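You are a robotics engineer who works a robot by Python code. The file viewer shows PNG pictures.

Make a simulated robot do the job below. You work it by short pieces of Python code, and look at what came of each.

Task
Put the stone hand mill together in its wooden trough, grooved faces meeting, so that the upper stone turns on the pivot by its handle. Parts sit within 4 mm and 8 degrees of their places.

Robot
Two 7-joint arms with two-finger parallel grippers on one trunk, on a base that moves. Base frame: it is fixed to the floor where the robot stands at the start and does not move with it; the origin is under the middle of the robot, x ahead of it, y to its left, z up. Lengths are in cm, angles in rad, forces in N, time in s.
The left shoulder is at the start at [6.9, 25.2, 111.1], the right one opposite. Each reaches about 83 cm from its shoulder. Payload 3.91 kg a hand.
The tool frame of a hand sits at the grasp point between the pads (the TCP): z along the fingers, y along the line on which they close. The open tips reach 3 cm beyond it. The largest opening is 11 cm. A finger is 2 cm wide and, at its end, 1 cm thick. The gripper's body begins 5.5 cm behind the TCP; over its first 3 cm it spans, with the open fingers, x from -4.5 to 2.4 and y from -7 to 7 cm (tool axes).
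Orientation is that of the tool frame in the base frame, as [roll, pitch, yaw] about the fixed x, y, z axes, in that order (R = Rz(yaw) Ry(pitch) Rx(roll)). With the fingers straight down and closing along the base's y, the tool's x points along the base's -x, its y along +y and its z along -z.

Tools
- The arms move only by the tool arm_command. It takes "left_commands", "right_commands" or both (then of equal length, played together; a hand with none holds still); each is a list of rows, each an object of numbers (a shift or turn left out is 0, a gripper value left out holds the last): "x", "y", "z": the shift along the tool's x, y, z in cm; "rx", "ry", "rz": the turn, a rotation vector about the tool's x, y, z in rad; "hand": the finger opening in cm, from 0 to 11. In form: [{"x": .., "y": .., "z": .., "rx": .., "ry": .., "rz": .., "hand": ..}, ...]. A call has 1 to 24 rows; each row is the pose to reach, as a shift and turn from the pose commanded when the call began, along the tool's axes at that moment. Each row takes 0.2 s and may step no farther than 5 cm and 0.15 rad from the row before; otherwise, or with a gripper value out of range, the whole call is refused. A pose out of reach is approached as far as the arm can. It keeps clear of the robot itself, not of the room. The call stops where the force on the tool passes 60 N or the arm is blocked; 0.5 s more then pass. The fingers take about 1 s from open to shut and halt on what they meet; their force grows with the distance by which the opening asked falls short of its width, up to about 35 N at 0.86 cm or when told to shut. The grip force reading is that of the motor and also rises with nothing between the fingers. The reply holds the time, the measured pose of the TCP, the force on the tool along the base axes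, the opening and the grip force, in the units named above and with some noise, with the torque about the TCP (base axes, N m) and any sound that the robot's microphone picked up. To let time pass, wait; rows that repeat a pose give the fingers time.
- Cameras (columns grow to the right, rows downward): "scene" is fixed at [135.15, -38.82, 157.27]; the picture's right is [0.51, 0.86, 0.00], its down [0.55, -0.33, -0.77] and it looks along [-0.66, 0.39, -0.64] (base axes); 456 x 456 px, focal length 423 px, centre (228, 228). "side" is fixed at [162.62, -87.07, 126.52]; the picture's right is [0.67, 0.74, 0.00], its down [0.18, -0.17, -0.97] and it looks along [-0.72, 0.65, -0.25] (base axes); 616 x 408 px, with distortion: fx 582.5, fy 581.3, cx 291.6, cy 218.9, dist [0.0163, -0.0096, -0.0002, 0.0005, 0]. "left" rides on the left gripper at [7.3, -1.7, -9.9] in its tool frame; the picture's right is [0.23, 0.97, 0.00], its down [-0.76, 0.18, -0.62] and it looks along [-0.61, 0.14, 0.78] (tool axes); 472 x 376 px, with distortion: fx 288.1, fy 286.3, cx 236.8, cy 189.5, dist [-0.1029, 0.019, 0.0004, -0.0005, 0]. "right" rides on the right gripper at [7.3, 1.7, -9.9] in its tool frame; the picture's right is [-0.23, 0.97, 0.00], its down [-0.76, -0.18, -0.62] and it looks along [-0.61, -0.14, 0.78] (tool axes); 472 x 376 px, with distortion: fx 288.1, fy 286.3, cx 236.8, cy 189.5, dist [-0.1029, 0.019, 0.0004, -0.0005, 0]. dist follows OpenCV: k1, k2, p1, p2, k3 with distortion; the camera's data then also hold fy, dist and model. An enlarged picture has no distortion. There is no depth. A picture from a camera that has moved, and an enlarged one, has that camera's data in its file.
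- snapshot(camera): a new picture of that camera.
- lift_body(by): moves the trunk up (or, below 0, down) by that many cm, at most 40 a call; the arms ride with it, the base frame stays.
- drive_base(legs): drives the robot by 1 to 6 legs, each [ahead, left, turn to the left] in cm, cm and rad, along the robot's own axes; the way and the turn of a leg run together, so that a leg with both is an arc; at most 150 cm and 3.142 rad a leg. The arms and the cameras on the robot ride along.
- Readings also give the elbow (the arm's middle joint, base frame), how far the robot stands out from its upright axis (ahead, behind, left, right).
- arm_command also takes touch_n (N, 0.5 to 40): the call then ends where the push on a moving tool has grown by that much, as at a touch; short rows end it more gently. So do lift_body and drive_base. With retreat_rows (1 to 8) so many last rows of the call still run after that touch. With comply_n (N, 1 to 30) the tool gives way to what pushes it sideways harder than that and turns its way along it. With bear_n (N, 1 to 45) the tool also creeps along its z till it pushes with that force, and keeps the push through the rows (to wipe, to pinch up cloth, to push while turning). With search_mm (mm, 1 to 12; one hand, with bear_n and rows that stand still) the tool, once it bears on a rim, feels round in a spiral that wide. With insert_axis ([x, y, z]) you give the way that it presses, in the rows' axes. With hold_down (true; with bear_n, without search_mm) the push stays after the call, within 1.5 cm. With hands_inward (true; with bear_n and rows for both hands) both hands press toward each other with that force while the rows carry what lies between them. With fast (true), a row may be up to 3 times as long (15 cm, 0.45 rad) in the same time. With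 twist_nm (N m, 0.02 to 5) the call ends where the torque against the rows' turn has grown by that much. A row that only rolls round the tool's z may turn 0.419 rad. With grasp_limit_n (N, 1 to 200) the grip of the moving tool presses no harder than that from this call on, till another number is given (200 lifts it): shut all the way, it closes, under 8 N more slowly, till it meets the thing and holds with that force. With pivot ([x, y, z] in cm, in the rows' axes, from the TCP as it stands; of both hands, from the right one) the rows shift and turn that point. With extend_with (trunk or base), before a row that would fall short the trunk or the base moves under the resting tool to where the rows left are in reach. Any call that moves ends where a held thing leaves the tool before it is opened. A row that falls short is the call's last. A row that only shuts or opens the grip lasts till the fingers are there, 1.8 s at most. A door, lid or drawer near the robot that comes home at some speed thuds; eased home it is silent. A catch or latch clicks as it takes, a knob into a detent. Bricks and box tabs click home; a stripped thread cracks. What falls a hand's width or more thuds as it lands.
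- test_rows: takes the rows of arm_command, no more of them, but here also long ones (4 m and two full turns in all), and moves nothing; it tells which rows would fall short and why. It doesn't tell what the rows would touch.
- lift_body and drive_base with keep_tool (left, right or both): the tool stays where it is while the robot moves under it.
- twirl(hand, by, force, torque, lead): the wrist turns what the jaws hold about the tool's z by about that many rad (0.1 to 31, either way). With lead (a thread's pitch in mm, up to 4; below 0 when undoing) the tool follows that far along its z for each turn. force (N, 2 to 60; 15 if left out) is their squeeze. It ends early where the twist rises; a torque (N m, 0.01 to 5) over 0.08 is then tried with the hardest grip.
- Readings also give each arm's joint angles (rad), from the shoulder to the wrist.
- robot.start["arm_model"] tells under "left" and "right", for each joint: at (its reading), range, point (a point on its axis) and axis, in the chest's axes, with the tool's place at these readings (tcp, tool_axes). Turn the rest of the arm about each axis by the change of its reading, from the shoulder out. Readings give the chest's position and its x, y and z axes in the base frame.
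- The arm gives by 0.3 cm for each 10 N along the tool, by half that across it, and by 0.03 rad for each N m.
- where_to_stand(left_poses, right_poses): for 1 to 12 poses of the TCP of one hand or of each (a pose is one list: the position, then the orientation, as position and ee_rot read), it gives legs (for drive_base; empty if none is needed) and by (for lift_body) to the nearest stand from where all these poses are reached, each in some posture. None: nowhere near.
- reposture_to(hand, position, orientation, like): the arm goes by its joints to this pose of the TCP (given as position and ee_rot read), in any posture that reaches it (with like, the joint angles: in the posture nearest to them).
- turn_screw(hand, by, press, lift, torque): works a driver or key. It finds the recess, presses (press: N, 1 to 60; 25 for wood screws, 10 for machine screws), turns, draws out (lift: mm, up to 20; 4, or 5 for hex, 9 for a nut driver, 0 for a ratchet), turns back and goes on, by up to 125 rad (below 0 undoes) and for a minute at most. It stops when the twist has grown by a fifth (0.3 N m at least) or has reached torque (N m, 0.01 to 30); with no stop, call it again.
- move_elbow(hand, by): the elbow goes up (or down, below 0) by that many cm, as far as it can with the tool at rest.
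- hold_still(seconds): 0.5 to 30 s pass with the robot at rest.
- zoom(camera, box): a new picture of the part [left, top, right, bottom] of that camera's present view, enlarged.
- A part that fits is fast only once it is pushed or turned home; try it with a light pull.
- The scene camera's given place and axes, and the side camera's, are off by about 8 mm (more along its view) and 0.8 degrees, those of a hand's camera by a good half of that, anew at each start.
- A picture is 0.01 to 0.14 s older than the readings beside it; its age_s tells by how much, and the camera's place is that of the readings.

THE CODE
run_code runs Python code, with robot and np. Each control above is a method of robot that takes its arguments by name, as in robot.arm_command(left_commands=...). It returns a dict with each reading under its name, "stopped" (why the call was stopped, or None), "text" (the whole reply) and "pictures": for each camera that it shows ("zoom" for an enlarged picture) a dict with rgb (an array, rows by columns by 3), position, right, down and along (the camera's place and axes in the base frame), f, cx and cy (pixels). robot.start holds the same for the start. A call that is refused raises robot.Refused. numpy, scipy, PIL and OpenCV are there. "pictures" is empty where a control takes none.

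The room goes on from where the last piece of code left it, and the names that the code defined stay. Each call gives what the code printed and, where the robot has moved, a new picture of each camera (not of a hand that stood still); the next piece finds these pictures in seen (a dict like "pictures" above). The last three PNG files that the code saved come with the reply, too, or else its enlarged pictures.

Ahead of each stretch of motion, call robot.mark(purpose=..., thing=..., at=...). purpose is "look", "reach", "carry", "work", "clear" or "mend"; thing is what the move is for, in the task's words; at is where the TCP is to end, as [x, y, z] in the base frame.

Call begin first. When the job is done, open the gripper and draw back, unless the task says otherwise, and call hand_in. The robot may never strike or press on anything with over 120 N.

Request:
begin()

```text
The code runs in /workdir/runs/start0.
t: 0.0
left_position: [45.44, 12.55, 113.6]
left_ee_rot: [-3.141, 0.0, 3.142]
left_wrist_force: [-0.3, -0.1, 0.2]
left_wrist_torque: [0.01, 0.03, 0.0]
left_opening: 11.01
left_gripper_force: 0.1
left_joint angles: [2.292, 0.496, -1.183, 1.737, -1.276, 2.011, -1.796]
left_elbow: [36.56, 38.53, 118.81]
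right_position: [32.49, -16.83, 114.94]
right_ee_rot: [3.141, 0.0, -3.141]
right_wrist_force: [-0.5, 0.6, -0.3]
right_wrist_torque: [0.02, 0.0, -0.02]
right_opening: 11.0
right_gripper_force: 0.0
right_joint angles: [2.314, 0.672, -1.009, 2.171, 2.176, -2.011, 1.695]
right_elbow: [33.51, -43.92, 118.93]
trunk travel left (down, up): [-37.6, 13.9]
robot x, y, heading: [0.11, 0.03, -0.0]
stands out: [49.9, 29.9, 45.9, 51.5]
chest position: [5.13, -0.01, 112.21]
chest axes: [[0.8754, 0.0, -0.4833], [0.0, 1.0, 0.0], [0.4833, 0.0, 0.8754]]
at 0 s; pictures: scene, right, left, side
```

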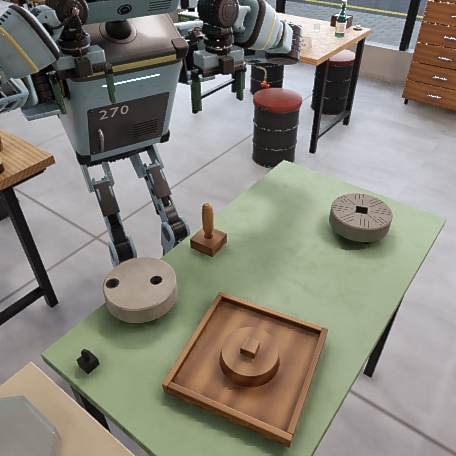

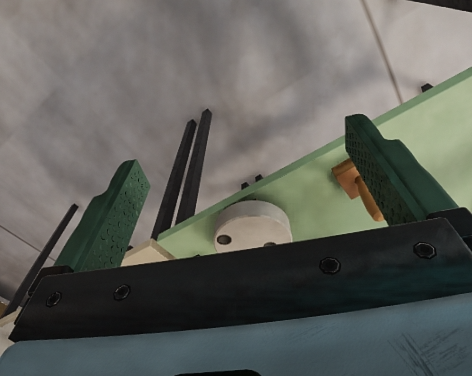

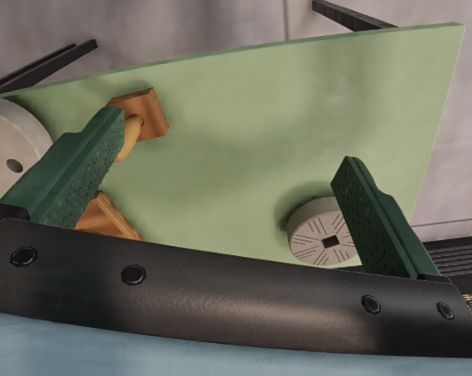

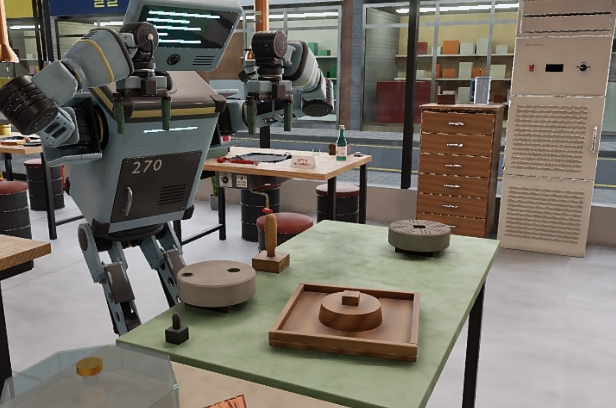

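```python
import cv2
from PIL import Image
print(robot.start.keys())
for k,v in robot.start['pictures'].items():
    print(k,{a:b for a,b in v.items() if a!='rgb'})
Z={}
def zz(name,cam,box):
    r=robot.zoom(camera=cam,box=box)
    p=r['pictures']['zoom']; Z[name]=p
    Image.fromarray(p['rgb']).save(name+'.png')
    print(name,p['rgb'].shape,{a:b for a,b in p.items() if a!='rgb'})
    return p
zz('s_low','scene',[320,180,400,260])
zz('s_up','scene',[95,245,185,335])
zz('s_tr','scene',[155,280,335,456])
print(robot.start['arm_model'])
```

```text
dict_keys(['stopped', 'text', 't', 'left_position', 'left_ee_rot', 'left_wrist_force', 'left_wrist_torque', 'left_opening', 'left_gripper_force', 'left_joint angles', 'left_elbow', 'right_position', 'right_ee_rot', 'right_wrist_force', 'right_wrist_torque', 'right_opening', 'right_gripper_force', 'right_joint angles', 'right_elbow', 'trunk travel left (down, up)', 'robot x, y, heading', 'stands out', 'chest position', 'chest axes', 'pictures', 'arm_model'])
scene {'position': array([135.15, -38.82, 157.27]), 'right': array([0.5077, 0.8615, 0.    ]), 'down': array([ 0.5521, -0.3254, -0.7677]), 'along': array([-0.6614,  0.3897, -0.6408]), 'f': 423.2, 'cx': 228.0, 'cy': 228.0, 'age_s': 0.07}
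right {'position': array([ 25.24, -15.03, 124.85]), 'right': array([ 0.2298,  0.9733, -0.0011]), 'down': array([ 0.7611, -0.179 ,  0.6235]), 'along': array([ 0.6066, -0.1441, -0.7819]), 'f': 288.1, 'cx': 236.8, 'cy': 189.5, 'fy': 286.3, 'dist': array([-0.1029,  0.019 ,  0.0004, -0.0005,  0.    ]), 'model': 'radial', 'age_s': 0.02}
left {'position': array([ 38.16,  10.85, 123.42]), 'right': array([-0.2263,  0.9741,  0.    ]), 'down': array([0.7627, 0.1771, 0.622 ]), 'along': array([ 0.6059,  0.1408, -0.783 ]), 'f': 288.1, 'cx': 236.8, 'cy': 189.5, 'fy': 286.3, 'dist': array([-0.1029,  0.019 ,  0.0004, -0.0005,  0.    ]), 'model': 'radial', 'age_s': 0.019}
side {'position': array([162.62, -87.07, 126.52]), 'right': array([0.6733, 0.7394, 0.    ]), 'down': array([ 0.1849, -0.1684, -0.9682]), 'along': array([-0.7159,  0.6519, -0.2501]), 'f': 582.5, 'cx': 291.6, 'cy': 218.9, 'fy': 581.3, 'dist': array([ 0.0163, -0.0096, -0.0002,  0.0005,  0.    ]), 'model': 'radial', 'age_s': 0.093}
s_low (456, 456, 3) {'position': array([135.15, -38.82, 157.27]), 'right': array([0.5077, 0.8615, 0.    ]), 'down': array([ 0.5521, -0.3254, -0.7677]), 'along': array([-0.6614,  0.3897, -0.6408]), 'f': 2412.4, 'cx': -524.4, 'cy': 273.6, 'age_s': 0.07}
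s_up (456, 456, 3) {'position': array([135.15, -38.82, 157.27]), 'right': array([0.5077, 0.8615, 0.    ]), 'down': array([ 0.5521, -0.3254, -0.7677]), 'along': array([-0.6614,  0.3897, -0.6408]), 'f': 2144.4, 'cx': 673.9, 'cy': -86.1, 'age_s': 0.07}
s_tr (456, 456, 3) {'position': array([135.15, -38.82, 157.27]), 'right': array([0.5077, 0.8615, 0.    ]), 'down': array([ 0.5521, -0.3254, -0.7677]), 'along': array([-0.6614,  0.3897, -0.6408]), 'f': 1072.2, 'cx': 184.9, 'cy': -121.6, 'age_s': 0.07}
{'left': {'at': [2.29144, 0.4948, -1.18386, 1.73695, -1.27636, 2.00992, -1.79559], 'range': [[-1.15192, 2.96706], [-0.40143, 2.56563], [-2.56563, 2.56563], [0.03491, 2.51327], [-2.86234, 2.86234], [-2.00713, 2.00713], [-3.00197, 3.00197]], 'point': [[2.0, 18.2, 0.0], [2.0, 25.2, 0.0], [8.6, 29.94, 5.8], [24.25, 38.56, 21.05], [25.96, 30.89, 27.67], [25.36, 12.46, 37.48], [28.02, 12.46, 32.66]], 'axis': [[0.0, -1.0, 0.0], [-0.6598, 0.0, 0.7514], [-0.6613, -0.4749, -0.5807], [0.7457, -0.332, -0.5777], [0.029, 0.8823, -0.4698], [0.8534, 0.2228, 0.4712], [-0.4833, 0.0001, 0.8754]], 'slides': [False, False, False, False, False, False, False], 'tcp': [34.54, 12.45, 20.85], 'tool_axes': [[-0.8754, 0.0, -0.4833], [0.0001, 1.0, -0.0001], [0.4833, -0.0001, -0.8754]]}, 'right': {'at': [2.31396, 0.67213, -1.0088, 2.17154, 2.17712, -2.0101, 1.69489], 'range': [[-1.15192, 2.96706], [-0.40143, 2.56563], [-2.56563, 2.56563], [0.03491, 2.51327], [-2.86234, 2.86234], [-2.00713, 2.00713], [-3.00197, 3.00197]], 'point': [[2.0, -18.2, 0.0], [2.0, -25.2, 0.0], [7.75, -31.42, 5.29], [21.26, -43.94, 19.87], [19.75, -35.53, 25.58], [13.42, -16.76, 32.23], [16.08, -16.76, 27.41]], 'axis': [[0.0, -1.0, 0.0], [0.6766, 0.0, -0.7363], [0.5762, -0.6227, 0.5294], [-0.8169, -0.4169, 0.3986], [-0.303, 0.8982, 0.3185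], [0.8688, 0.1231, 0.4796], [0.4833, 0.0, -0.8755]], 'slides': [False, False, False, False, False, False, False], 'tcp': [22.6, -16.76, 15.6], 'tool_axes': [[-0.8755, 0.0007, -0.4833], [0.0006, 1.0, 0.0003], [0.4833, 0.0, -0.8755]]}}
at 0 s; pictures: s_low.png, s_up.png, s_tr.png
```

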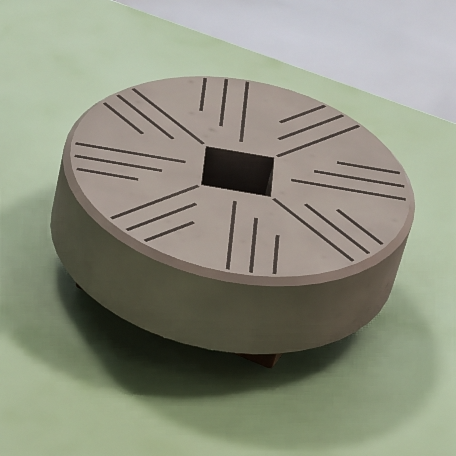

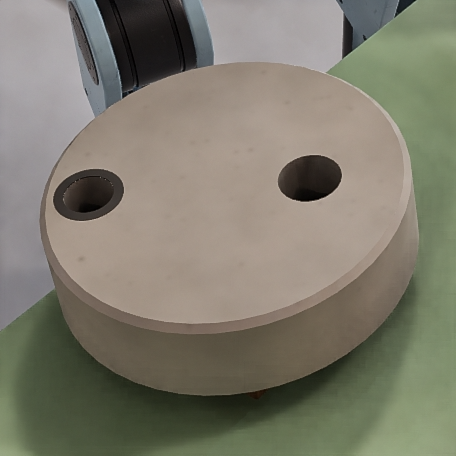

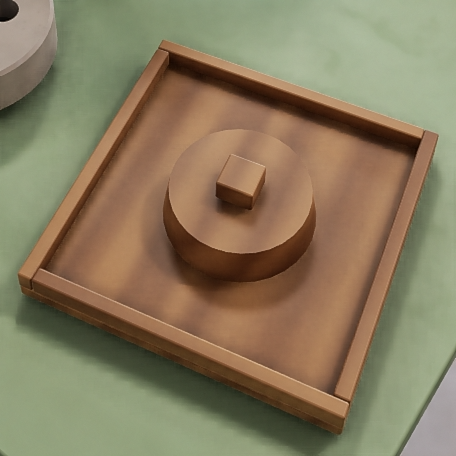

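```python
zz('s_piv','scene',[55,325,125,395])
zz('s_h','scene',[172,190,248,266])
zz('d_piv','side',[130,290,230,356])
```

```text
s_piv (456, 456, 3) {'position': array([135.15, -38.82, 157.27]), 'right': array([0.5077, 0.8615, 0.    ]), 'down': array([ 0.5521, -0.3254, -0.7677]), 'along': array([-0.6614,  0.3897, -0.6408]), 'f': 2757.0, 'cx': 1127.0, 'cy': -631.9, 'age_s': 0.07}
s_h (456, 456, 3) {'position': array([135.15, -38.82, 157.27]), 'right': array([0.5077, 0.8615, 0.    ]), 'down': array([ 0.5521, -0.3254, -0.7677]), 'along': array([-0.6614,  0.3897, -0.6408]), 'f': 2539.4, 'cx': 336.0, 'cy': 228.0, 'age_s': 0.07}
d_piv (411, 616, 3) {'position': array([162.62, -87.07, 126.52]), 'right': array([0.6733, 0.7394, 0.    ]), 'down': array([ 0.1849, -0.1684, -0.9682]), 'along': array([-0.7159,  0.6519, -0.2501]), 'f': 3594.5, 'cx': 995.9, 'cy': -437.9, 'age_s': 0.093}
at 0 s; pictures: s_piv.png, s_h.png, d_piv.png
```

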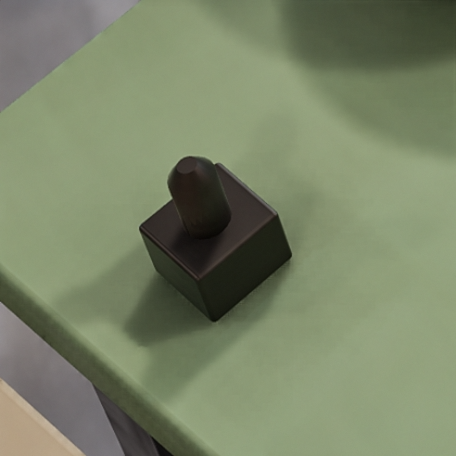

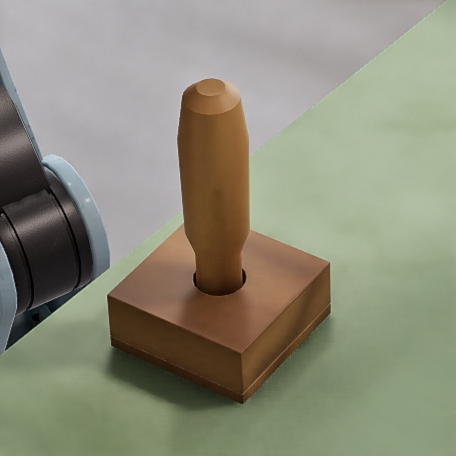

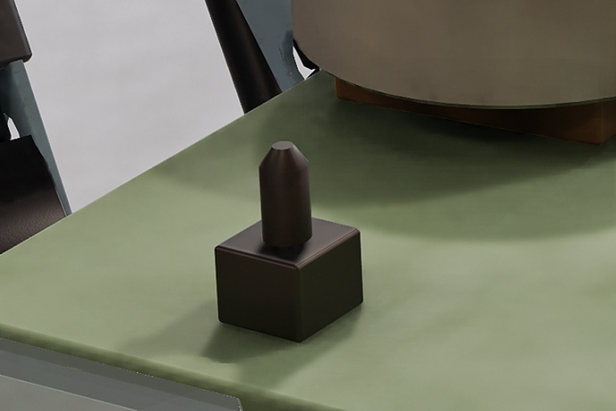

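```python
zz('d_up','side',[160,245,280,325])
zz('d_low','side',[368,205,472,274])
zz('d_tr','side',[260,265,430,378])
```

```text
d_up (411, 616, 3) {'position': array([162.62, -87.07, 126.52]), 'right': array([0.6733, 0.7394, 0.    ]), 'down': array([ 0.1849, -0.1684, -0.9682]), 'along': array([-0.7159,  0.6519, -0.2501]), 'f': 2986.4, 'cx': 674.9, 'cy': -134.4, 'age_s': 0.093}
d_low (411, 616, 3) {'position': array([162.62, -87.07, 126.52]), 'right': array([0.6733, 0.7394, 0.    ]), 'down': array([ 0.1849, -0.1684, -0.9682]), 'along': array([-0.7159,  0.6519, -0.2501]), 'f': 3458.7, 'cx': -453.1, 'cy': 82.8, 'age_s': 0.093}
d_tr (411, 616, 3) {'position': array([162.62, -87.07, 126.52]), 'right': array([0.6733, 0.7394, 0.    ]), 'down': array([ 0.1849, -0.1684, -0.9682]), 'along': array([-0.7159,  0.6519, -0.2501]), 'f': 2112.6, 'cx': 114.5, 'cy': -167.3, 'age_s': 0.093}
at 0 s; pictures: d_up.png, d_low.png, d_tr.png
```

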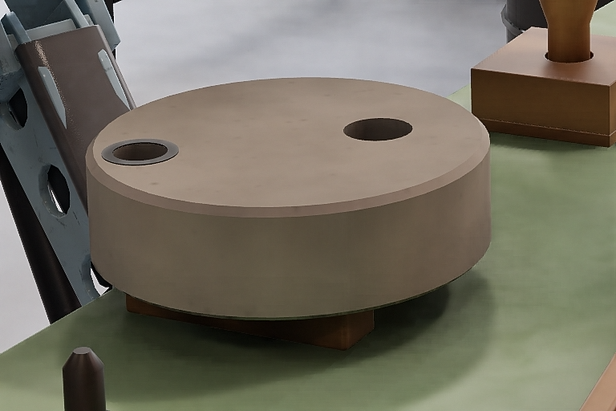

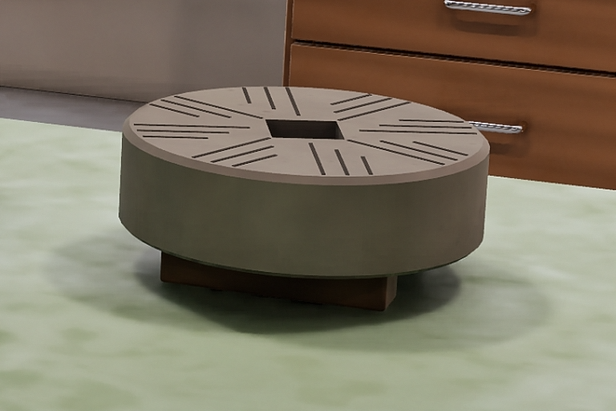

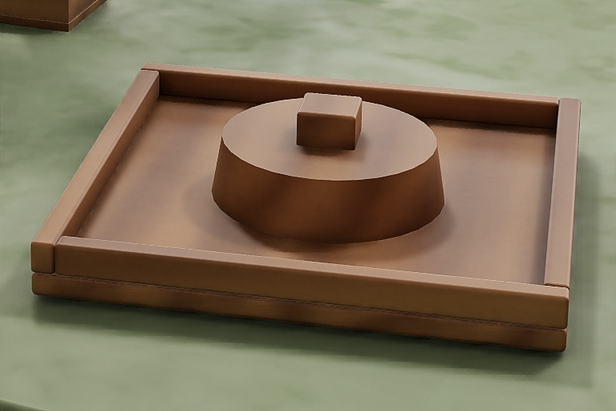

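```python
def ray(p,u,v):
    if 'dist' in p:
        K=np.array([[p['f'],0,p['cx']],[0,p.get('fy',p['f']),p['cy']],[0,0,1]])
        x,y=cv2.undistortPoints(np.array([[[u,v]]],float),K,np.array(p['dist']))[0,0]
    else:
        x=(u-p['cx'])/p['f']; y=(v-p['cy'])/p['f']
    d=np.array(p['along'])+x*np.array(p['right'])+y*np.array(p['down'])
    return np.array(p['position'],float),d/np.linalg.norm(d)
def tri(*obs):
    A=np.zeros((3,3));b=np.zeros(3);rs=[]
    for p,u,v in obs:
        if isinstance(p,str):p=Z[p]
        o,d=ray(p,u,v);M=np.eye(3)-np.outer(d,d);A+=M;b+=M@o;rs.append((o,M))
    X=np.linalg.solve(A,b)
    return X,[np.linalg.norm(M@(X-o)) for o,M in rs]
def onz(p,u,v,z):
    if isinstance(p,str):p=Z[p]
    o,d=ray(p,u,v);return o+d*(z-o[2])/d[2]
def proj(p,X):
    if isinstance(p,str):p=Z[p]
    X=np.atleast_2d(np.array(X,float))-p['position']
    z=X@p['along'];x=X@p['right']/z;y=X@p['down']/z
    if 'dist' in p:
        k1,k2,p1,p2,k3=p['dist'];r2=x*x+y*y;s=1+k1*r2+k2*r2**2+k3*r2**3
        x,y=x*s+2*p1*x*y+p2*(r2+2*x*x),y*s+p1*(r2+2*y*y)+2*p2*x*y
    return np.c_[x*p['f']+p['cx'],y*p.get('fy',p['f'])+p['cy']]
np.set_printoptions(precision=2,suppress=True,linewidth=150)
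zz('d_h','side',[220,205,325,275])
C={'trA':(('s_tr',163,40),('d_tr',145,64)),
'trB':(('s_tr',438,132),('d_tr',581,99)),
'trC':(('s_tr',345,420),('d_tr',569,298)),
'trD':(('s_tr',18,276),('d_tr',31,243)),
'peg1':(('s_tr',231,154),('d_tr',305,93)),
'peg2':(('s_tr',266,166),('d_tr',362,97)),
'peg3':(('s_tr',252,195),('d_tr',356,116)),
'peg4':(('s_tr',216,182),('d_tr',297,112)),
'pivtop':(('s_piv',187,164),('d_piv',283,145)),
'pivb':(('s_piv',215,322),('d_piv',301,342)),
'pivc':(('s_piv',198,279),('d_piv',299,267)),
'pivl':(('s_piv',139,228),('d_piv',215,247)),
'pivr':(('s_piv',278,213),('d_piv',360,230)),
'sock':(('s_up',88,195),('d_up',140,152)),
'feed':(('s_up',310,178),('d_up',378,130)),
'low1':(('s_low',206,146),('d_low',265,119)),
'low2':(('s_low',274,157),('d_low',337,121)),
'low3':(('s_low',271,197),('d_low',345,139)),
'low4':(('s_low',200,185),('d_low',271,137)),
}
for k,v in C.items(): print(k,*tri(*v))
```

```text
d_h (411, 616, 3) {'position': array([162.62, -87.07, 126.52]), 'right': array([0.67, 0.74, 0.  ]), 'down': array([ 0.18, -0.17, -0.97]), 'along': array([-0.72,  0.65, -0.25]), 'f': 3407.8, 'cx': 419.6, 'cy': 81.6, 'age_s': 0.093}
trA [76.76 -6.63 82.04] [np.float64(0.14175462316363457), np.float64(0.1417546231636447)]
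trB [97.29  8.52 81.74] [np.float64(0.12927741003897333), np.float64(0.12927741003894924)]
trC [112.5  -13.26  82.43] [np.float64(0.38288623432733987), np.float64(0.3828862343273536)]
trD [ 91.9  -27.97  82.63] [np.float64(0.04919661407537674), np.float64(0.04919661407537331)]
peg1 [92.42 -9.47 85.45] [np.float64(0.09580218547448963), np.float64(0.09580218547449186)]
peg2 [94.8  -7.68 85.45] [np.float64(0.08072784180648608), np.float64(0.08072784180651607)]
peg3 [ 96.53 -10.14  85.58] [np.float64(0.07229614753172828), np.float64(0.07229614753172621)]
peg4 [ 94.09 -11.91  85.55] [np.float64(0.08449056513968026), np.float64(0.08449056513971918)]
pivtop [ 78.92 -38.49  85.13] [np.float64(0.24610009193787138), np.float64(0.24610009193789795)]
pivb [ 80.93 -39.37  80.03] [np.float64(0.18563437271905445), np.float64(0.1856343727190638)]
pivc [ 80.91 -39.35  82.34] [np.float64(0.23475929864889153), np.float64(0.23475929864888617)]
pivl [ 78.23 -40.43  82.35] [np.float64(0.21763692035923138), np.float64(0.21763692035921697)]
pivr [ 79.75 -36.58  82.17] [np.float64(0.20146408059284307), np.float64(0.2014640805928396)]
sock [ 65.81 -27.92  86.24] [np.float64(0.3584651844756011), np.float64(0.3584651844756049)]
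feed [ 69.52 -18.94  85.93] [np.float64(0.28371918649341105), np.float64(0.28371918649339745)]
low1 [70.37 41.89 84.76] [np.float64(0.09143936316842122), np.float64(0.09143936316841156)]
low2 [72.72 44.23 84.7 ] [np.float64(0.0915524596303981), np.float64(0.09155245963036787)]
low3 [75.03 41.65 84.78] [np.float64(0.0412807268368455), np.float64(0.0412807268368583)]
low4 [72.63 39.3  84.82] [np.float64(0.06967418008895256), np.float64(0.06967418008892359)]
at 0 s; pictures: d_h.png
```

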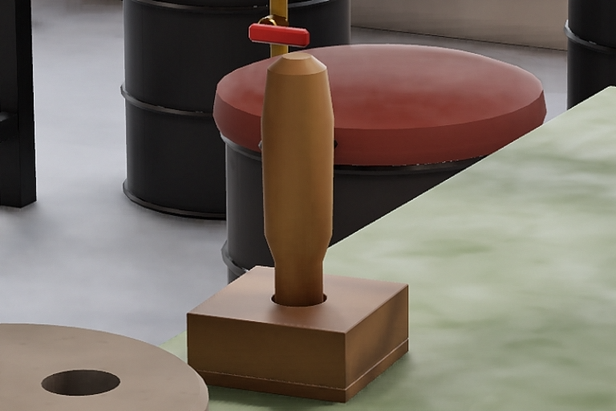

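```python
zz('l_h','left',[85,70,195,170])
zz('l_low','left',[270,180,390,276])
zz('r_up','right',[195,180,305,268])
```

```text
l_h (376, 472, 3) {'position': array([ 38.16,  10.85, 123.42]), 'right': array([-0.23,  0.97,  0.  ]), 'down': array([0.76, 0.18, 0.62]), 'along': array([ 0.61,  0.14, -0.78]), 'f': 1017.9, 'cx': 590.9, 'cy': 445.6, 'age_s': 0.019}
l_low (376, 472, 3) {'position': array([ 38.16,  10.85, 123.42]), 'right': array([-0.23,  0.97,  0.  ]), 'down': array([0.76, 0.18, 0.62]), 'along': array([ 0.61,  0.14, -0.78]), 'f': 1077.2, 'cx': -124.5, 'cy': 37.4, 'age_s': 0.019}
r_up (376, 472, 3) {'position': array([ 25.24, -15.03, 124.85]), 'right': array([ 0.23,  0.97, -0.  ]), 'down': array([ 0.76, -0.18,  0.62]), 'along': array([ 0.61, -0.14, -0.78]), 'f': 1208.7, 'cx': 179.3, 'cy': 40.3, 'age_s': 0.02}
at 0 s; pictures: l_h.png, l_low.png, r_up.png
```

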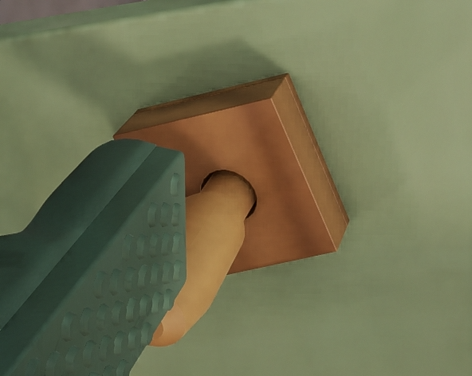

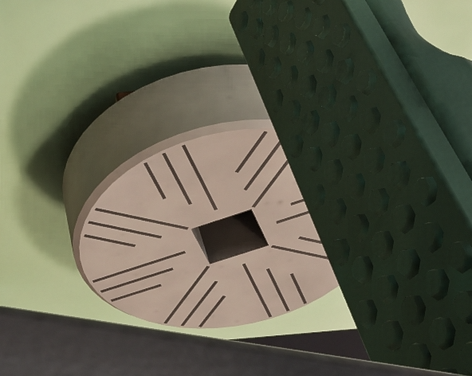

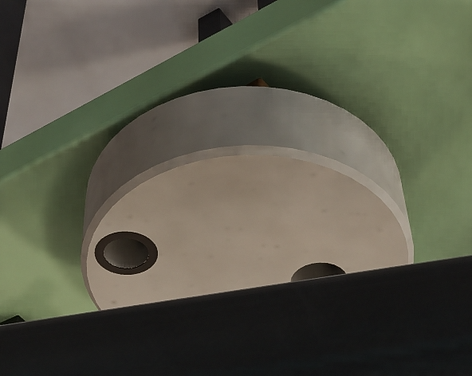

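```python
zz('s_lf','scene',[175,45,255,125])
zz('s_rf','scene',[40,50,120,130])
zz('d_lf','side',[215,70,320,140])
```

```text
s_lf (456, 456, 3) {'position': array([135.15, -38.82, 157.27]), 'right': array([0.51, 0.86, 0.  ]), 'down': array([ 0.55, -0.33, -0.77]), 'along': array([-0.66,  0.39, -0.64]), 'f': 2412.4, 'cx': 302.1, 'cy': 1043.1, 'age_s': 0.07}
s_rf (456, 456, 3) {'position': array([135.15, -38.82, 157.27]), 'right': array([0.51, 0.86, 0.  ]), 'down': array([ 0.55, -0.33, -0.77]), 'along': array([-0.66,  0.39, -0.64]), 'f': 2412.4, 'cx': 1071.6, 'cy': 1014.6, 'age_s': 0.07}
d_lf (411, 616, 3) {'position': array([162.62, -87.07, 126.52]), 'right': array([0.67, 0.74, 0.  ]), 'down': array([ 0.18, -0.17, -0.97]), 'along': array([-0.72,  0.65, -0.25]), 'f': 3416.2, 'cx': 449.1, 'cy': 873.8, 'age_s': 0.093}
at 0 s; pictures: s_lf.png, s_rf.png, d_lf.png
```

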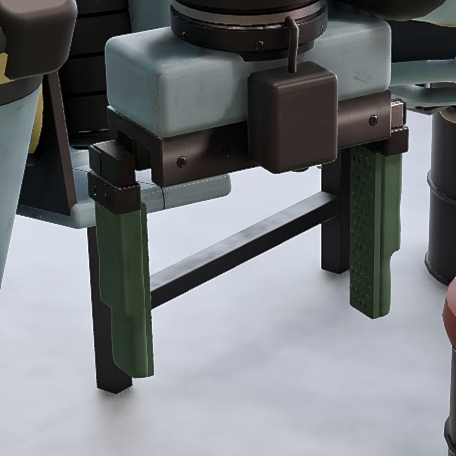

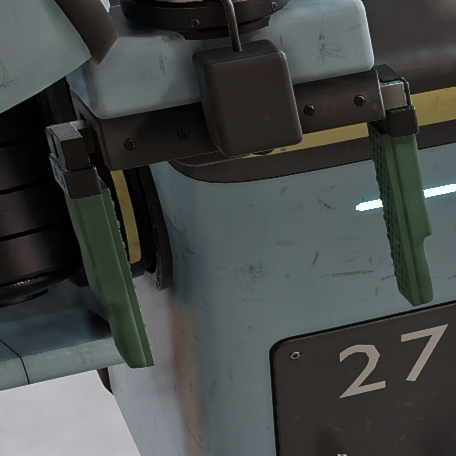

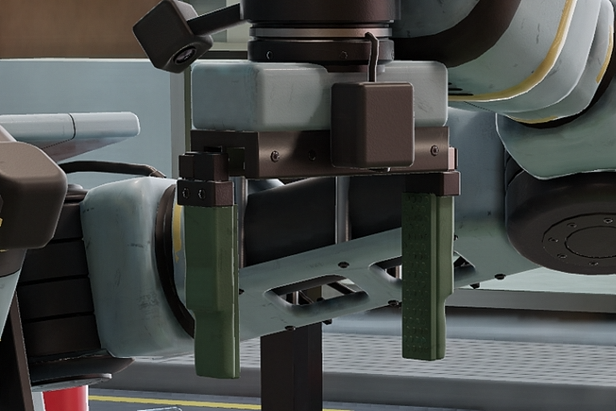

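```python
zz('d_rf','side',[90,70,195,140])
zz('d_rob','side',[0,0,400,265])
zz('r_h','right',[315,140,415,230])
```

```text
d_rf (411, 616, 3) {'position': array([162.62, -87.07, 126.52]), 'right': array([0.67, 0.74, 0.  ]), 'down': array([ 0.18, -0.17, -0.97]), 'along': array([-0.72,  0.65, -0.25]), 'f': 3412.0, 'cx': 1179.9, 'cy': 872.7, 'age_s': 0.093}
d_rob (411, 616, 3) {'position': array([162.62, -87.07, 126.52]), 'right': array([0.67, 0.74, 0.  ]), 'down': array([ 0.18, -0.17, -0.97]), 'along': array([-0.72,  0.65, -0.25]), 'f': 899.2, 'cx': 448.7, 'cy': 338.5, 'age_s': 0.093}
r_h (376, 472, 3) {'position': array([ 25.24, -15.03, 124.85]), 'right': array([ 0.23,  0.97, -0.  ]), 'down': array([ 0.76, -0.18,  0.62]), 'along': array([ 0.61, -0.14, -0.78]), 'f': 1144.9, 'cx': -290.9, 'cy': 207.2, 'age_s': 0.02}
at 0 s; pictures: d_rf.png, d_rob.png, r_h.png
```

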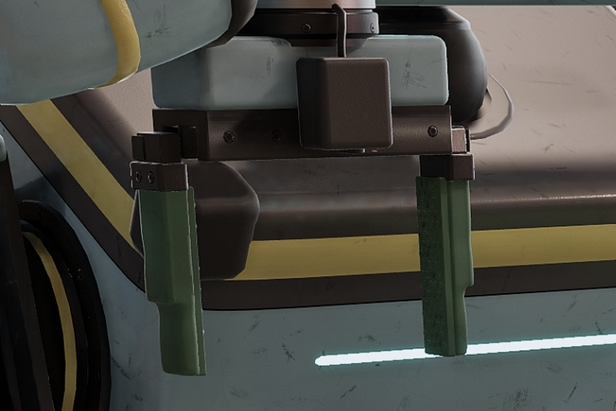

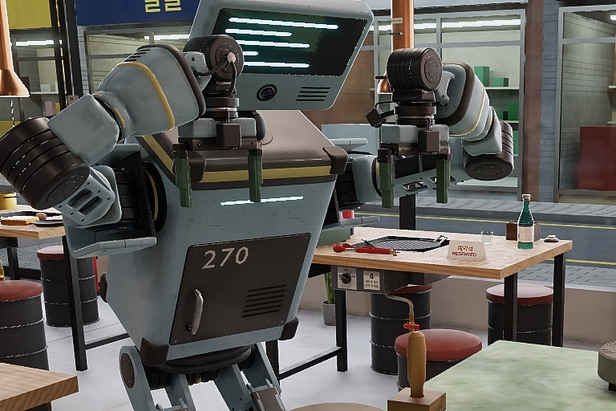

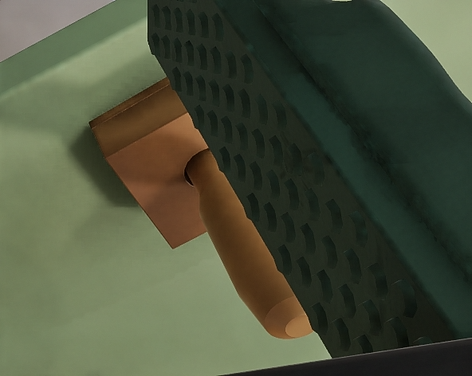

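```python
def zq(name,cam,box):
    r=robot.zoom(camera=cam,box=box); p=r['pictures']['zoom']; Z[name]=p; return p
a=[zq('s_c1','scene',[250,122,326,198]),zq('s_c2','scene',[380,181,456,257]),zq('s_c3','scene',[10,317,86,393])]
Image.fromarray(np.hstack([p['rgb'] for p in a])).save('a.png')
a=[zq('d_c1','side',[276,186,379,254]),zq('d_c2','side',[448,207,551,275]),zq('d_c3','side',[70,307,173,375])]
Image.fromarray(np.vstack([p['rgb'] for p in a])).save('b.png')
a=[zq('l_c1','left',[392,0,472,64]),zq('l_f2','left',[300,140,400,220])]
Image.fromarray(np.hstack([p['rgb'] for p in a])).save('c.png')
print(proj('l_h',[[44.44,7.05,110.6],[46.44,7.05,110.6]]),proj('l_f2',[[44.44,18.05,110.6],[46.44,18.05,110.6]]))
```

```text
[[199.07 150.57]
 [200.05 282.13]] [[199.92  67.9 ]
 [127.35 202.15]]
at 0 s; pictures: a.png, b.png, c.png
```

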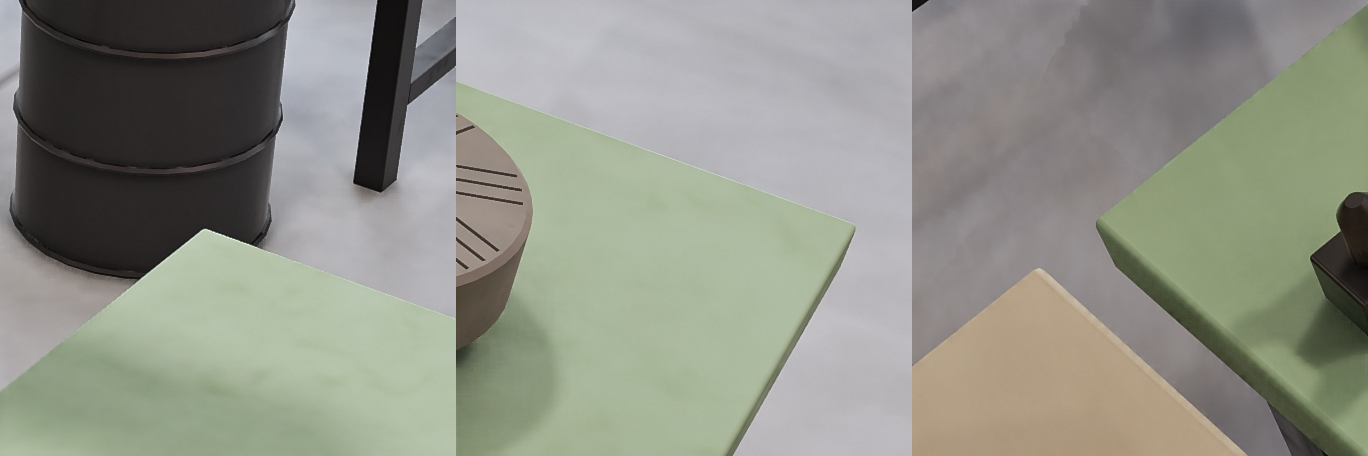

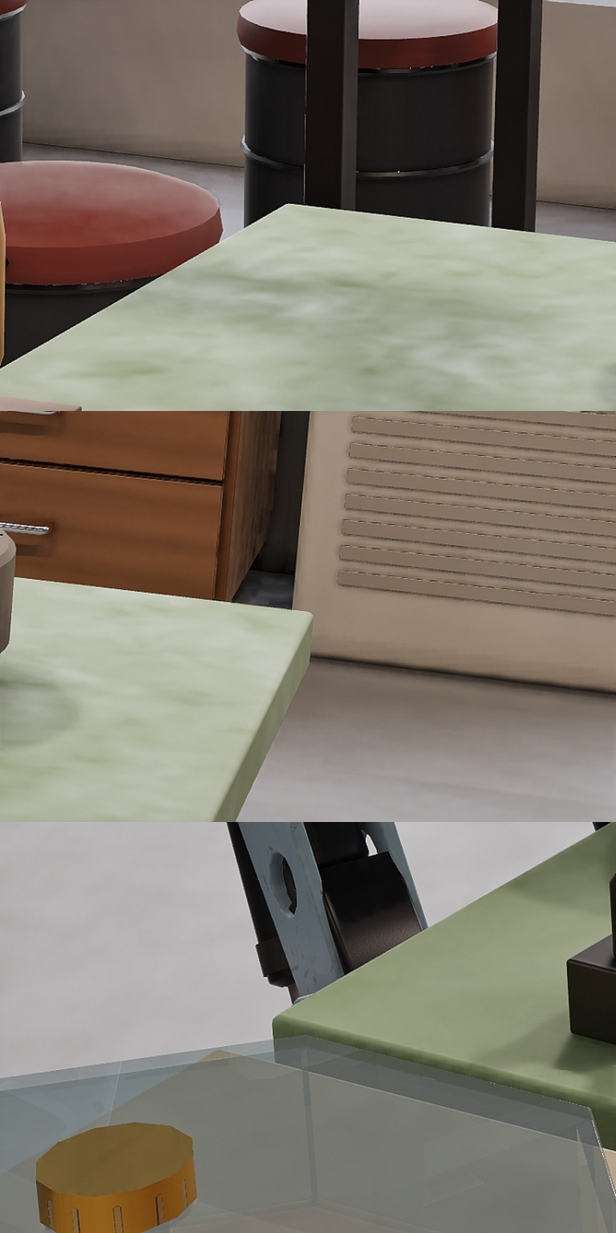

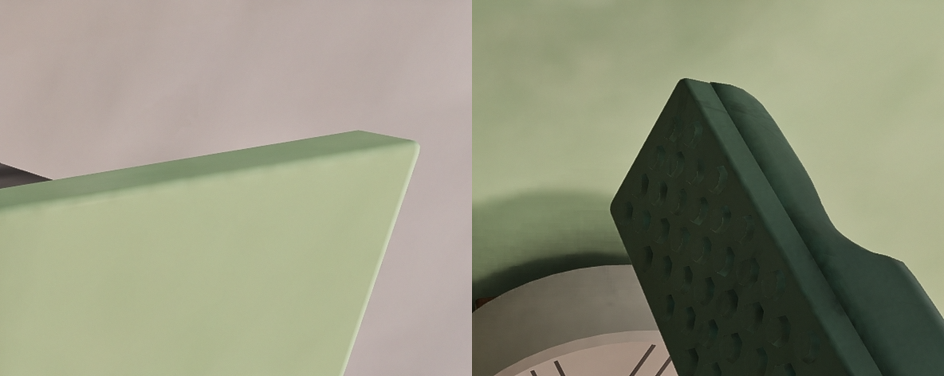

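```python
a=[zq('r_f1','right',[90,140,190,220]),zq('r_f2','right',[300,95,400,175])]
Image.fromarray(np.hstack([p['rgb'] for p in a])).save('c.png')
print(proj('r_f1',[[31.49,-22.33,111.94],[33.49,-22.33,111.94]]),proj('r_f2',[[31.49,-11.33,111.94],[33.49,-11.33,111.94]]))
```

```text
[[190.73  59.64]
 [264.88 195.49]] [[199.52  64.18]
 [199.57 227.57]]
at 0 s; pictures: c.png
```

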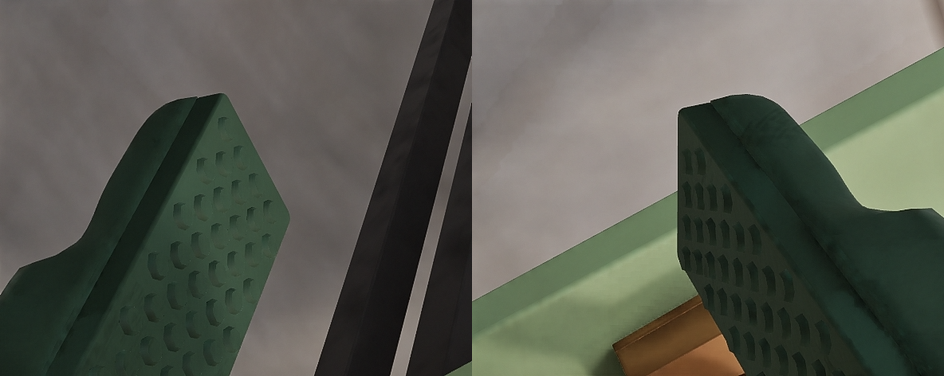

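```python
from scipy.optimize import least_squares
from scipy.spatial.transform import Rotation as Rot
CAM={'s':0,'d':1,'l':2,'r':3}
def corr(p,c):
    q=dict(p);R=np.c_[p['right'],p['down'],p['along']]
    q['position']=np.array(p['position'])+R@c[:3]
    R2=R@Rot.from_rotvec(c[3:]).as_matrix()
    q['right'],q['down'],q['along']=R2.T
    return q
C.update({
'hbL':(('s_h',107,295),('d_h',187,313),('l_h',113,137),('r_h',105,157)),
'hbF':(('s_h',242,352),('d_h',346,334),('r_h',172,249)),
'hbR':(('s_h',331,262),('d_h',409,284),('l_h',337,252)),
'hbB':(('d_h',257,266),('l_h',272,97)),
'hbL0':(('s_h',111,345),('r_h',89,123)),
'hbF0':(('s_h',243,403),('d_h',346,403)),
'hbR0':(('s_h',331,312),('d_h',409,350),('l_h',349,222)),
'htop':(('s_h',210,87),('d_h',297,57),('r_h',297,327)),
'sock':(('s_up',88,195),('d_up',140,152),('r_up',126,252)),
'low1':(('s_low',206,146),('d_low',265,119),('l_low',252,209)),
'low2':(('s_low',274,157),('d_low',337,121),('l_low',270,246)),
'low3':(('s_low',271,197),('d_low',345,139),('l_low',208,265)),
'low4':(('s_low',200,185),('d_low',271,137),('l_low',191,229)),
'c1':(('s_c1',204,228),('d_c1',288,204),('l_c1',419,146)),
'c2':(('s_c2',400,226),('d_c2',313,202)),
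'c3':(('s_c3',184,221),('d_c3',272,194)),
})
S=robot.start
def Rof(r,h): return Rot.from_euler('xyz',r[h+'_ee_rot']).as_matrix()
def tp(r,h,v): return np.array(r[h+'_position'])+Rof(r,h)@np.array(v)
# finger observations: (pic,u,v,reading,hand,sx,sy,sigma)
FO=[('s_lf',153,375,S,'left',-1,-1,2),('s_lf',351,308,S,'left',1,1,2),('s_lf',373,319,S,'left',-1,1,2),
('s_rf',153,365,S,'right',-1,-1,2),('s_rf',400,293,S,'right',1,1,2),('s_rf',414,306,S,'right',-1,1,2),
('d_lf',239,377,S,'left',-1,-1,2),('d_lf',403,358,S,'left',1,1,2),('d_lf',431,360,S,'left',-1,1,2),
('d_rf',206,374,S,'right',-1,-1,2),('d_rf',425,352,S,'right',1,1,2),('d_rf',448,356,S,'right',-1,1,2),
('l_h',184,151,S,'left',1,-1,5),('l_h',186,280,S,'left',-1,-1,5),('l_f2',211,77,S,'left',1,1,5),('l_f2',137,208,S,'left',-1,1,5),
('r_f1',223,93,S,'right',1,-1,5),('r_f1',291,217,S,'right',-1,-1,5),('r_f2',207,109,S,'right',1,1,5),('r_f2',206,261,S,'right',-1,1,5)]
LEV=[['c1','c2','c3','hbL0','hbF0','hbR0','pivb'],['trA','trB','trC','trD'],['low1','low2','low3','low4'],['peg1','peg2','peg3','peg4'],['hbL','hbF','hbR','hbB']]
def bundle():
    global cc,PT,fw
    names=list(C);X0=np.array([tri(*C[k])[0] for k in names])
    def res(x):
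        c=x[:24].reshape(4,6);w,zt=x[24:26];X=x[26:].reshape(-1,3);r=[]
        cache={}
        def P(n):
            if n not in cache: cache[n]=corr(Z[n],c[CAM[n[0]]])
            return cache[n]
        for k,Xk in zip(names,X):
            sg=3 if k[:2] in('tr','c1','c2','c3') else 1.3
            for n,u,v in C[k]: r+=list((proj(P(n),Xk)[0]-[u,v])/sg)
        for n,u,v,rd,h,sx,sy,sg in FO:
            r+=list((proj(P(n),tp(rd,h,[sx*w,sy*rd[h+'_opening']/2,zt]))[0]-[u,v])/sg)
        for L in LEV:
            z=np.array([X[names.index(k),2] for k in L]);r+=list((z-z.mean())/0.05)
        for i in range(4):
            s=1 if i<2 else .6
            r+=list(c[i,:3]/(np.array([.6,.6,1.0])*s))+list(c[i,3:]/(0.01*s))
        r+=[(w-1)/.1,(zt-3)/.1]
        return np.array(r)
    o=least_squares(res,np.r_[np.zeros(24),1,3,X0.ravel()],loss='soft_l1',x_scale='jac')
    cc=o.x[:24].reshape(4,6);fw=o.x[24:26];PT=dict(zip(names,o.x[26:].reshape(-1,3)))
    print('rms',np.sqrt((o.fun**2).mean()),'max',abs(o.fun).max(),fw)
    print(np.c_[cc[:,:3],np.degrees(cc[:,3:])])
    cov=np.linalg.inv(o.jac.T@o.jac);sd=np.sqrt(np.diag(cov))[26:].reshape(-1,3)
    return dict(zip(names,sd))
sd=bundle()
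for k in PT: print(k,PT[k],sd[k])
def K(n): return corr(Z[n],cc[CAM[n[0]]])
```

```text
rms 0.5128921373138238 max 2.2410676884412006 [0.96 2.96]
[[ 0.24  1.07  2.24  0.13  0.06  0.75]
 [ 0.47  0.18  0.17  0.24 -0.08  0.13]
 [ 0.1  -0.13  0.28 -0.28 -0.31 -0.19]
 [-0.24 -0.26 -0.46  0.13  0.08 -0.28]]
trA [77.95 -7.2  82.87] [0.33 0.29 0.23]
trB [98.39  6.96 82.87] [0.27 0.35 0.24]
trC [112.56 -13.6   82.87] [0.24 0.28 0.23]
trD [ 92.01 -27.68  82.87] [0.29 0.24 0.23]
peg1 [ 93.2  -10.03  86.16] [0.2  0.2  0.19]
peg2 [95.55 -8.31 86.17] [0.2  0.21 0.19]
peg3 [ 97.13 -10.59  86.18] [0.2  0.21 0.19]
peg4 [ 94.74 -12.32  86.17] [0.2  0.2  0.19]
pivtop [ 78.98 -37.9   85.2 ] [0.19 0.13 0.16]
pivb [ 80.84 -38.76  80.06] [0.19 0.14 0.16]
pivc [ 80.88 -38.74  82.39] [0.2  0.14 0.17]
pivl [ 78.19 -39.79  82.38] [0.2  0.14 0.17]
pivr [ 79.82 -36.03  82.29] [0.19 0.14 0.17]
sock [ 66.39 -27.53  86.5 ] [0.16 0.11 0.15]
feed [ 70.44 -18.92  86.43] [0.18 0.13 0.16]
low1 [73.36 38.18 86.41] [0.15 0.17 0.17]
low2 [75.71 40.28 86.41] [0.16 0.18 0.17]
low3 [77.86 37.85 86.43] [0.15 0.18 0.17]
low4 [75.43 35.8  86.42] [0.15 0.17 0.17]
hbL [58.41 -4.65 82.95] [0.12 0.1  0.14]
hbF [64.71 -1.56 82.95] [0.13 0.11 0.15]
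hbR [61.6   4.66 82.95] [0.12 0.1  0.14]
hbB [55.28  1.63 82.94] [0.12 0.1  0.14]
hbL0 [58.47 -4.68 80.07] [0.13 0.11 0.15]
hbF0 [64.68 -1.58 80.04] [0.15 0.12 0.16]
hbR0 [61.61  4.63 80.05] [0.13 0.11 0.15]
htop [60.09 -0.08 93.27] [0.11 0.1  0.13]
c1 [35.71 42.94 80.05] [0.22 0.21 0.16]
c2 [85.7  62.46 80.05] [0.24 0.38 0.16]
c3 [ 71.11 -45.73  80.05] [0.22 0.15 0.16]
at 0 s; pictures: none, as the robot has not moved
```

```python
def circ(c,r,n=120):
    t=np.linspace(0,2*np.pi,n);return np.c_[c[0]+r*np.cos(t),c[1]+r*np.sin(t),np.full(n,c[2])]
def dcurve(p,X,uv):
    q=proj(p,X);a=q[:-1];b=q[1:];out=[]
    for w in np.array(uv,float):
        t=np.clip(((w-a)*(b-a)).sum(1)/((b-a)**2).sum(1),0,1)
        d=w-(a+t[:,None]*(b-a));i=np.argmin((d**2).sum(1));e=(b-a)[i]
        out.append((e[0]*d[i,1]-e[1]*d[i,0])/np.linalg.norm(e))
    return out
def over(p,curves,sc=2):
    im=cv2.resize(p['rgb'],None,fx=sc,fy=sc,interpolation=cv2.INTER_CUBIC)
    for X in curves:
        for u,v in proj(p,X): cv2.circle(im,(int(round(u*sc)),int(round(v*sc))),1,(255,0,0),-1)
    return im
def fitc(obs,x0,fixz=None):
    f=lambda x: np.concatenate([dcurve(K(n),circ([x[0],x[1],x[2] if fixz is None else fixz],x[3]),uv) for n,uv in obs])
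    o=least_squares(f,x0);return o.x,np.sqrt((o.fun**2).mean())
print('low top',fitc([('s_low',[(72,152),(408,200),(205,77),(280,277)]),('d_low',[(128,122),(483,141),(330,177),(280,87)])],[75.6,38,86.4,7.7]))
print('up top',fitc([('s_up',[(46,215),(405,168),(250,63),(195,323)]),('d_up',[(92,147),(484,133),(260,207),(315,78)]),('r_up',[(86,258),(255,153),(407,255)])],[69,-22,86.4,7.4]))
print('ped',fitc([('s_tr',[(168,190),(314,192),(241,129),(240,253)]),('d_tr',[(221,133),(438,141),(330,180)])],[95,-10,84,5]))
for n,uv in [('s_low',(280,355)),('d_low',(310,277)),('s_up',(205,395)),('d_up',(275,318)),('r_up',(245,86))]:
    c=np.array([75.6,38.03]) if 'low' in n else np.array([68.9,-22.1])
    print(n,[(z,round(np.linalg.norm(onz(K(n),*uv,z)[:2]-c),2)) for z in (81.5,81.75,82,82.25)])
print('batten',onz(K('d_low'),384,311,80.05),onz(K('d_low'),161,281,80.05),onz(K('d_low'),396,297,80.05),onz(K('d_up'),347,350,80.05),onz(K('d_up'),127,310,80.05),onz(K('d_up'),374,331,80.05))
```

```text
low top (array([75.58, 38.04, 86.38,  7.66]), np.float64(0.9833540880907471))
up top (array([ 68.93, -22.19,  86.46,   7.71]), np.float64(0.7859885235764769))
ped (array([ 95.14, -10.31,  84.4 ,   5.55]), np.float64(0.5034238518455779))
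s_low [(81.5, np.float64(7.45)), (81.75, np.float64(7.71)), (82, np.float64(7.98)), (82.25, np.float64(8.24))]
d_low [(81.5, np.float64(6.27)), (81.75, np.float64(7.08)), (82, np.float64(7.89)), (82.25, np.float64(8.71))]
s_up [(81.5, np.float64(7.55)), (81.75, np.float64(7.74)), (82, np.float64(7.93)), (82.25, np.float64(8.12))]
d_up [(81.5, np.float64(6.55)), (81.75, np.float64(7.15)), (82, np.float64(7.74)), (82.25, np.float64(8.34))]
r_up [(81.5, np.float64(7.3)), (81.75, np.float64(7.52)), (82, np.float64(7.73)), (82.25, np.float64(7.95))]
batten [82.   35.41 80.05] [72.83 31.79 80.05] [81.21 37.45 80.05] [ 75.36 -24.3   80.05] [ 66.24 -28.4   80.05] [ 74.58 -22.43  80.05]
at 0 s; pictures: none, as the robot has not moved
```

```python
Z['s_all']=S['pictures']['scene'];Z['d_all']=S['pictures']['side'];Z['r_all']=S['pictures']['right'];Z['l_all']=S['pictures']['left']
print('wood corner',tri((K('s_all'),54,157),(K('d_all'),50,243)))
print('wood leg foot',onz(K('s_all'),52,305,0), 'edge',onz(K('s_all'),0,130,76),onz(K('s_all'),0,178,76))
print('beige',tri((K('s_c3'),126,268),(K('d_c3'),222,228)))
print('stool foot',onz(K('s_all'),273,160,0))
for uv in [(207,110),(192,121),(75,205)]: print('leg r',onz(K('r_all'),*uv,0))
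for uv in [(95,42),(73,45),(313,5)]: print('leg l',onz(K('l_all'),*uv,0))
zz('s_base','scene',[0,110,230,340]);zz('d_base','side',[0,190,300,390])
Image.fromarray(cv2.resize(S['pictures']['right']['rgb'],None,fx=2,fy=2)).save('c.png')
```

```text
wood corner (array([-23.71, -22.62,  72.32]), [np.float64(0.2353592591961402), np.float64(0.23535925919612388)])
wood leg foot [-21.12 -43.3    0.  ] edge [-50.32 -36.79  76.  ] [-11.68 -42.54  76.  ]
beige (array([ 71.95, -47.77,  79.94]), [np.float64(0.03593114065862529), np.float64(0.03593114065865032)])
stool foot [-74.09 122.89   0.  ]
leg r [ 72.73 -40.62   0.  ]
leg r [ 76.39 -49.05   0.  ]
leg r [ 111.3  -135.22   -0.  ]
leg l [ 72.96 -40.49  -0.  ]
leg l [ 75.84 -49.73   0.  ]
leg l [41.53 40.16  0.  ]
s_base (456, 456, 3) {'position': array([135.15, -38.82, 157.27]), 'right': array([0.51, 0.86, 0.  ]), 'down': array([ 0.55, -0.33, -0.77]), 'along': array([-0.66,  0.39, -0.64]), 'f': 839.1, 'cx': 452.0, 'cy': 233.9, 'age_s': 0.07}
d_base (411, 616, 3) {'position': array([162.62, -87.07, 126.52]), 'right': array([0.67, 0.74, 0.  ]), 'down': array([ 0.18, -0.17, -0.97]), 'along': array([-0.72,  0.65, -0.25]), 'f': 1195.1, 'cx': 597.5, 'cy': 59.3, 'age_s': 0.093}
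at 0 s; pictures: s_base.png, d_base.png, c.png
```

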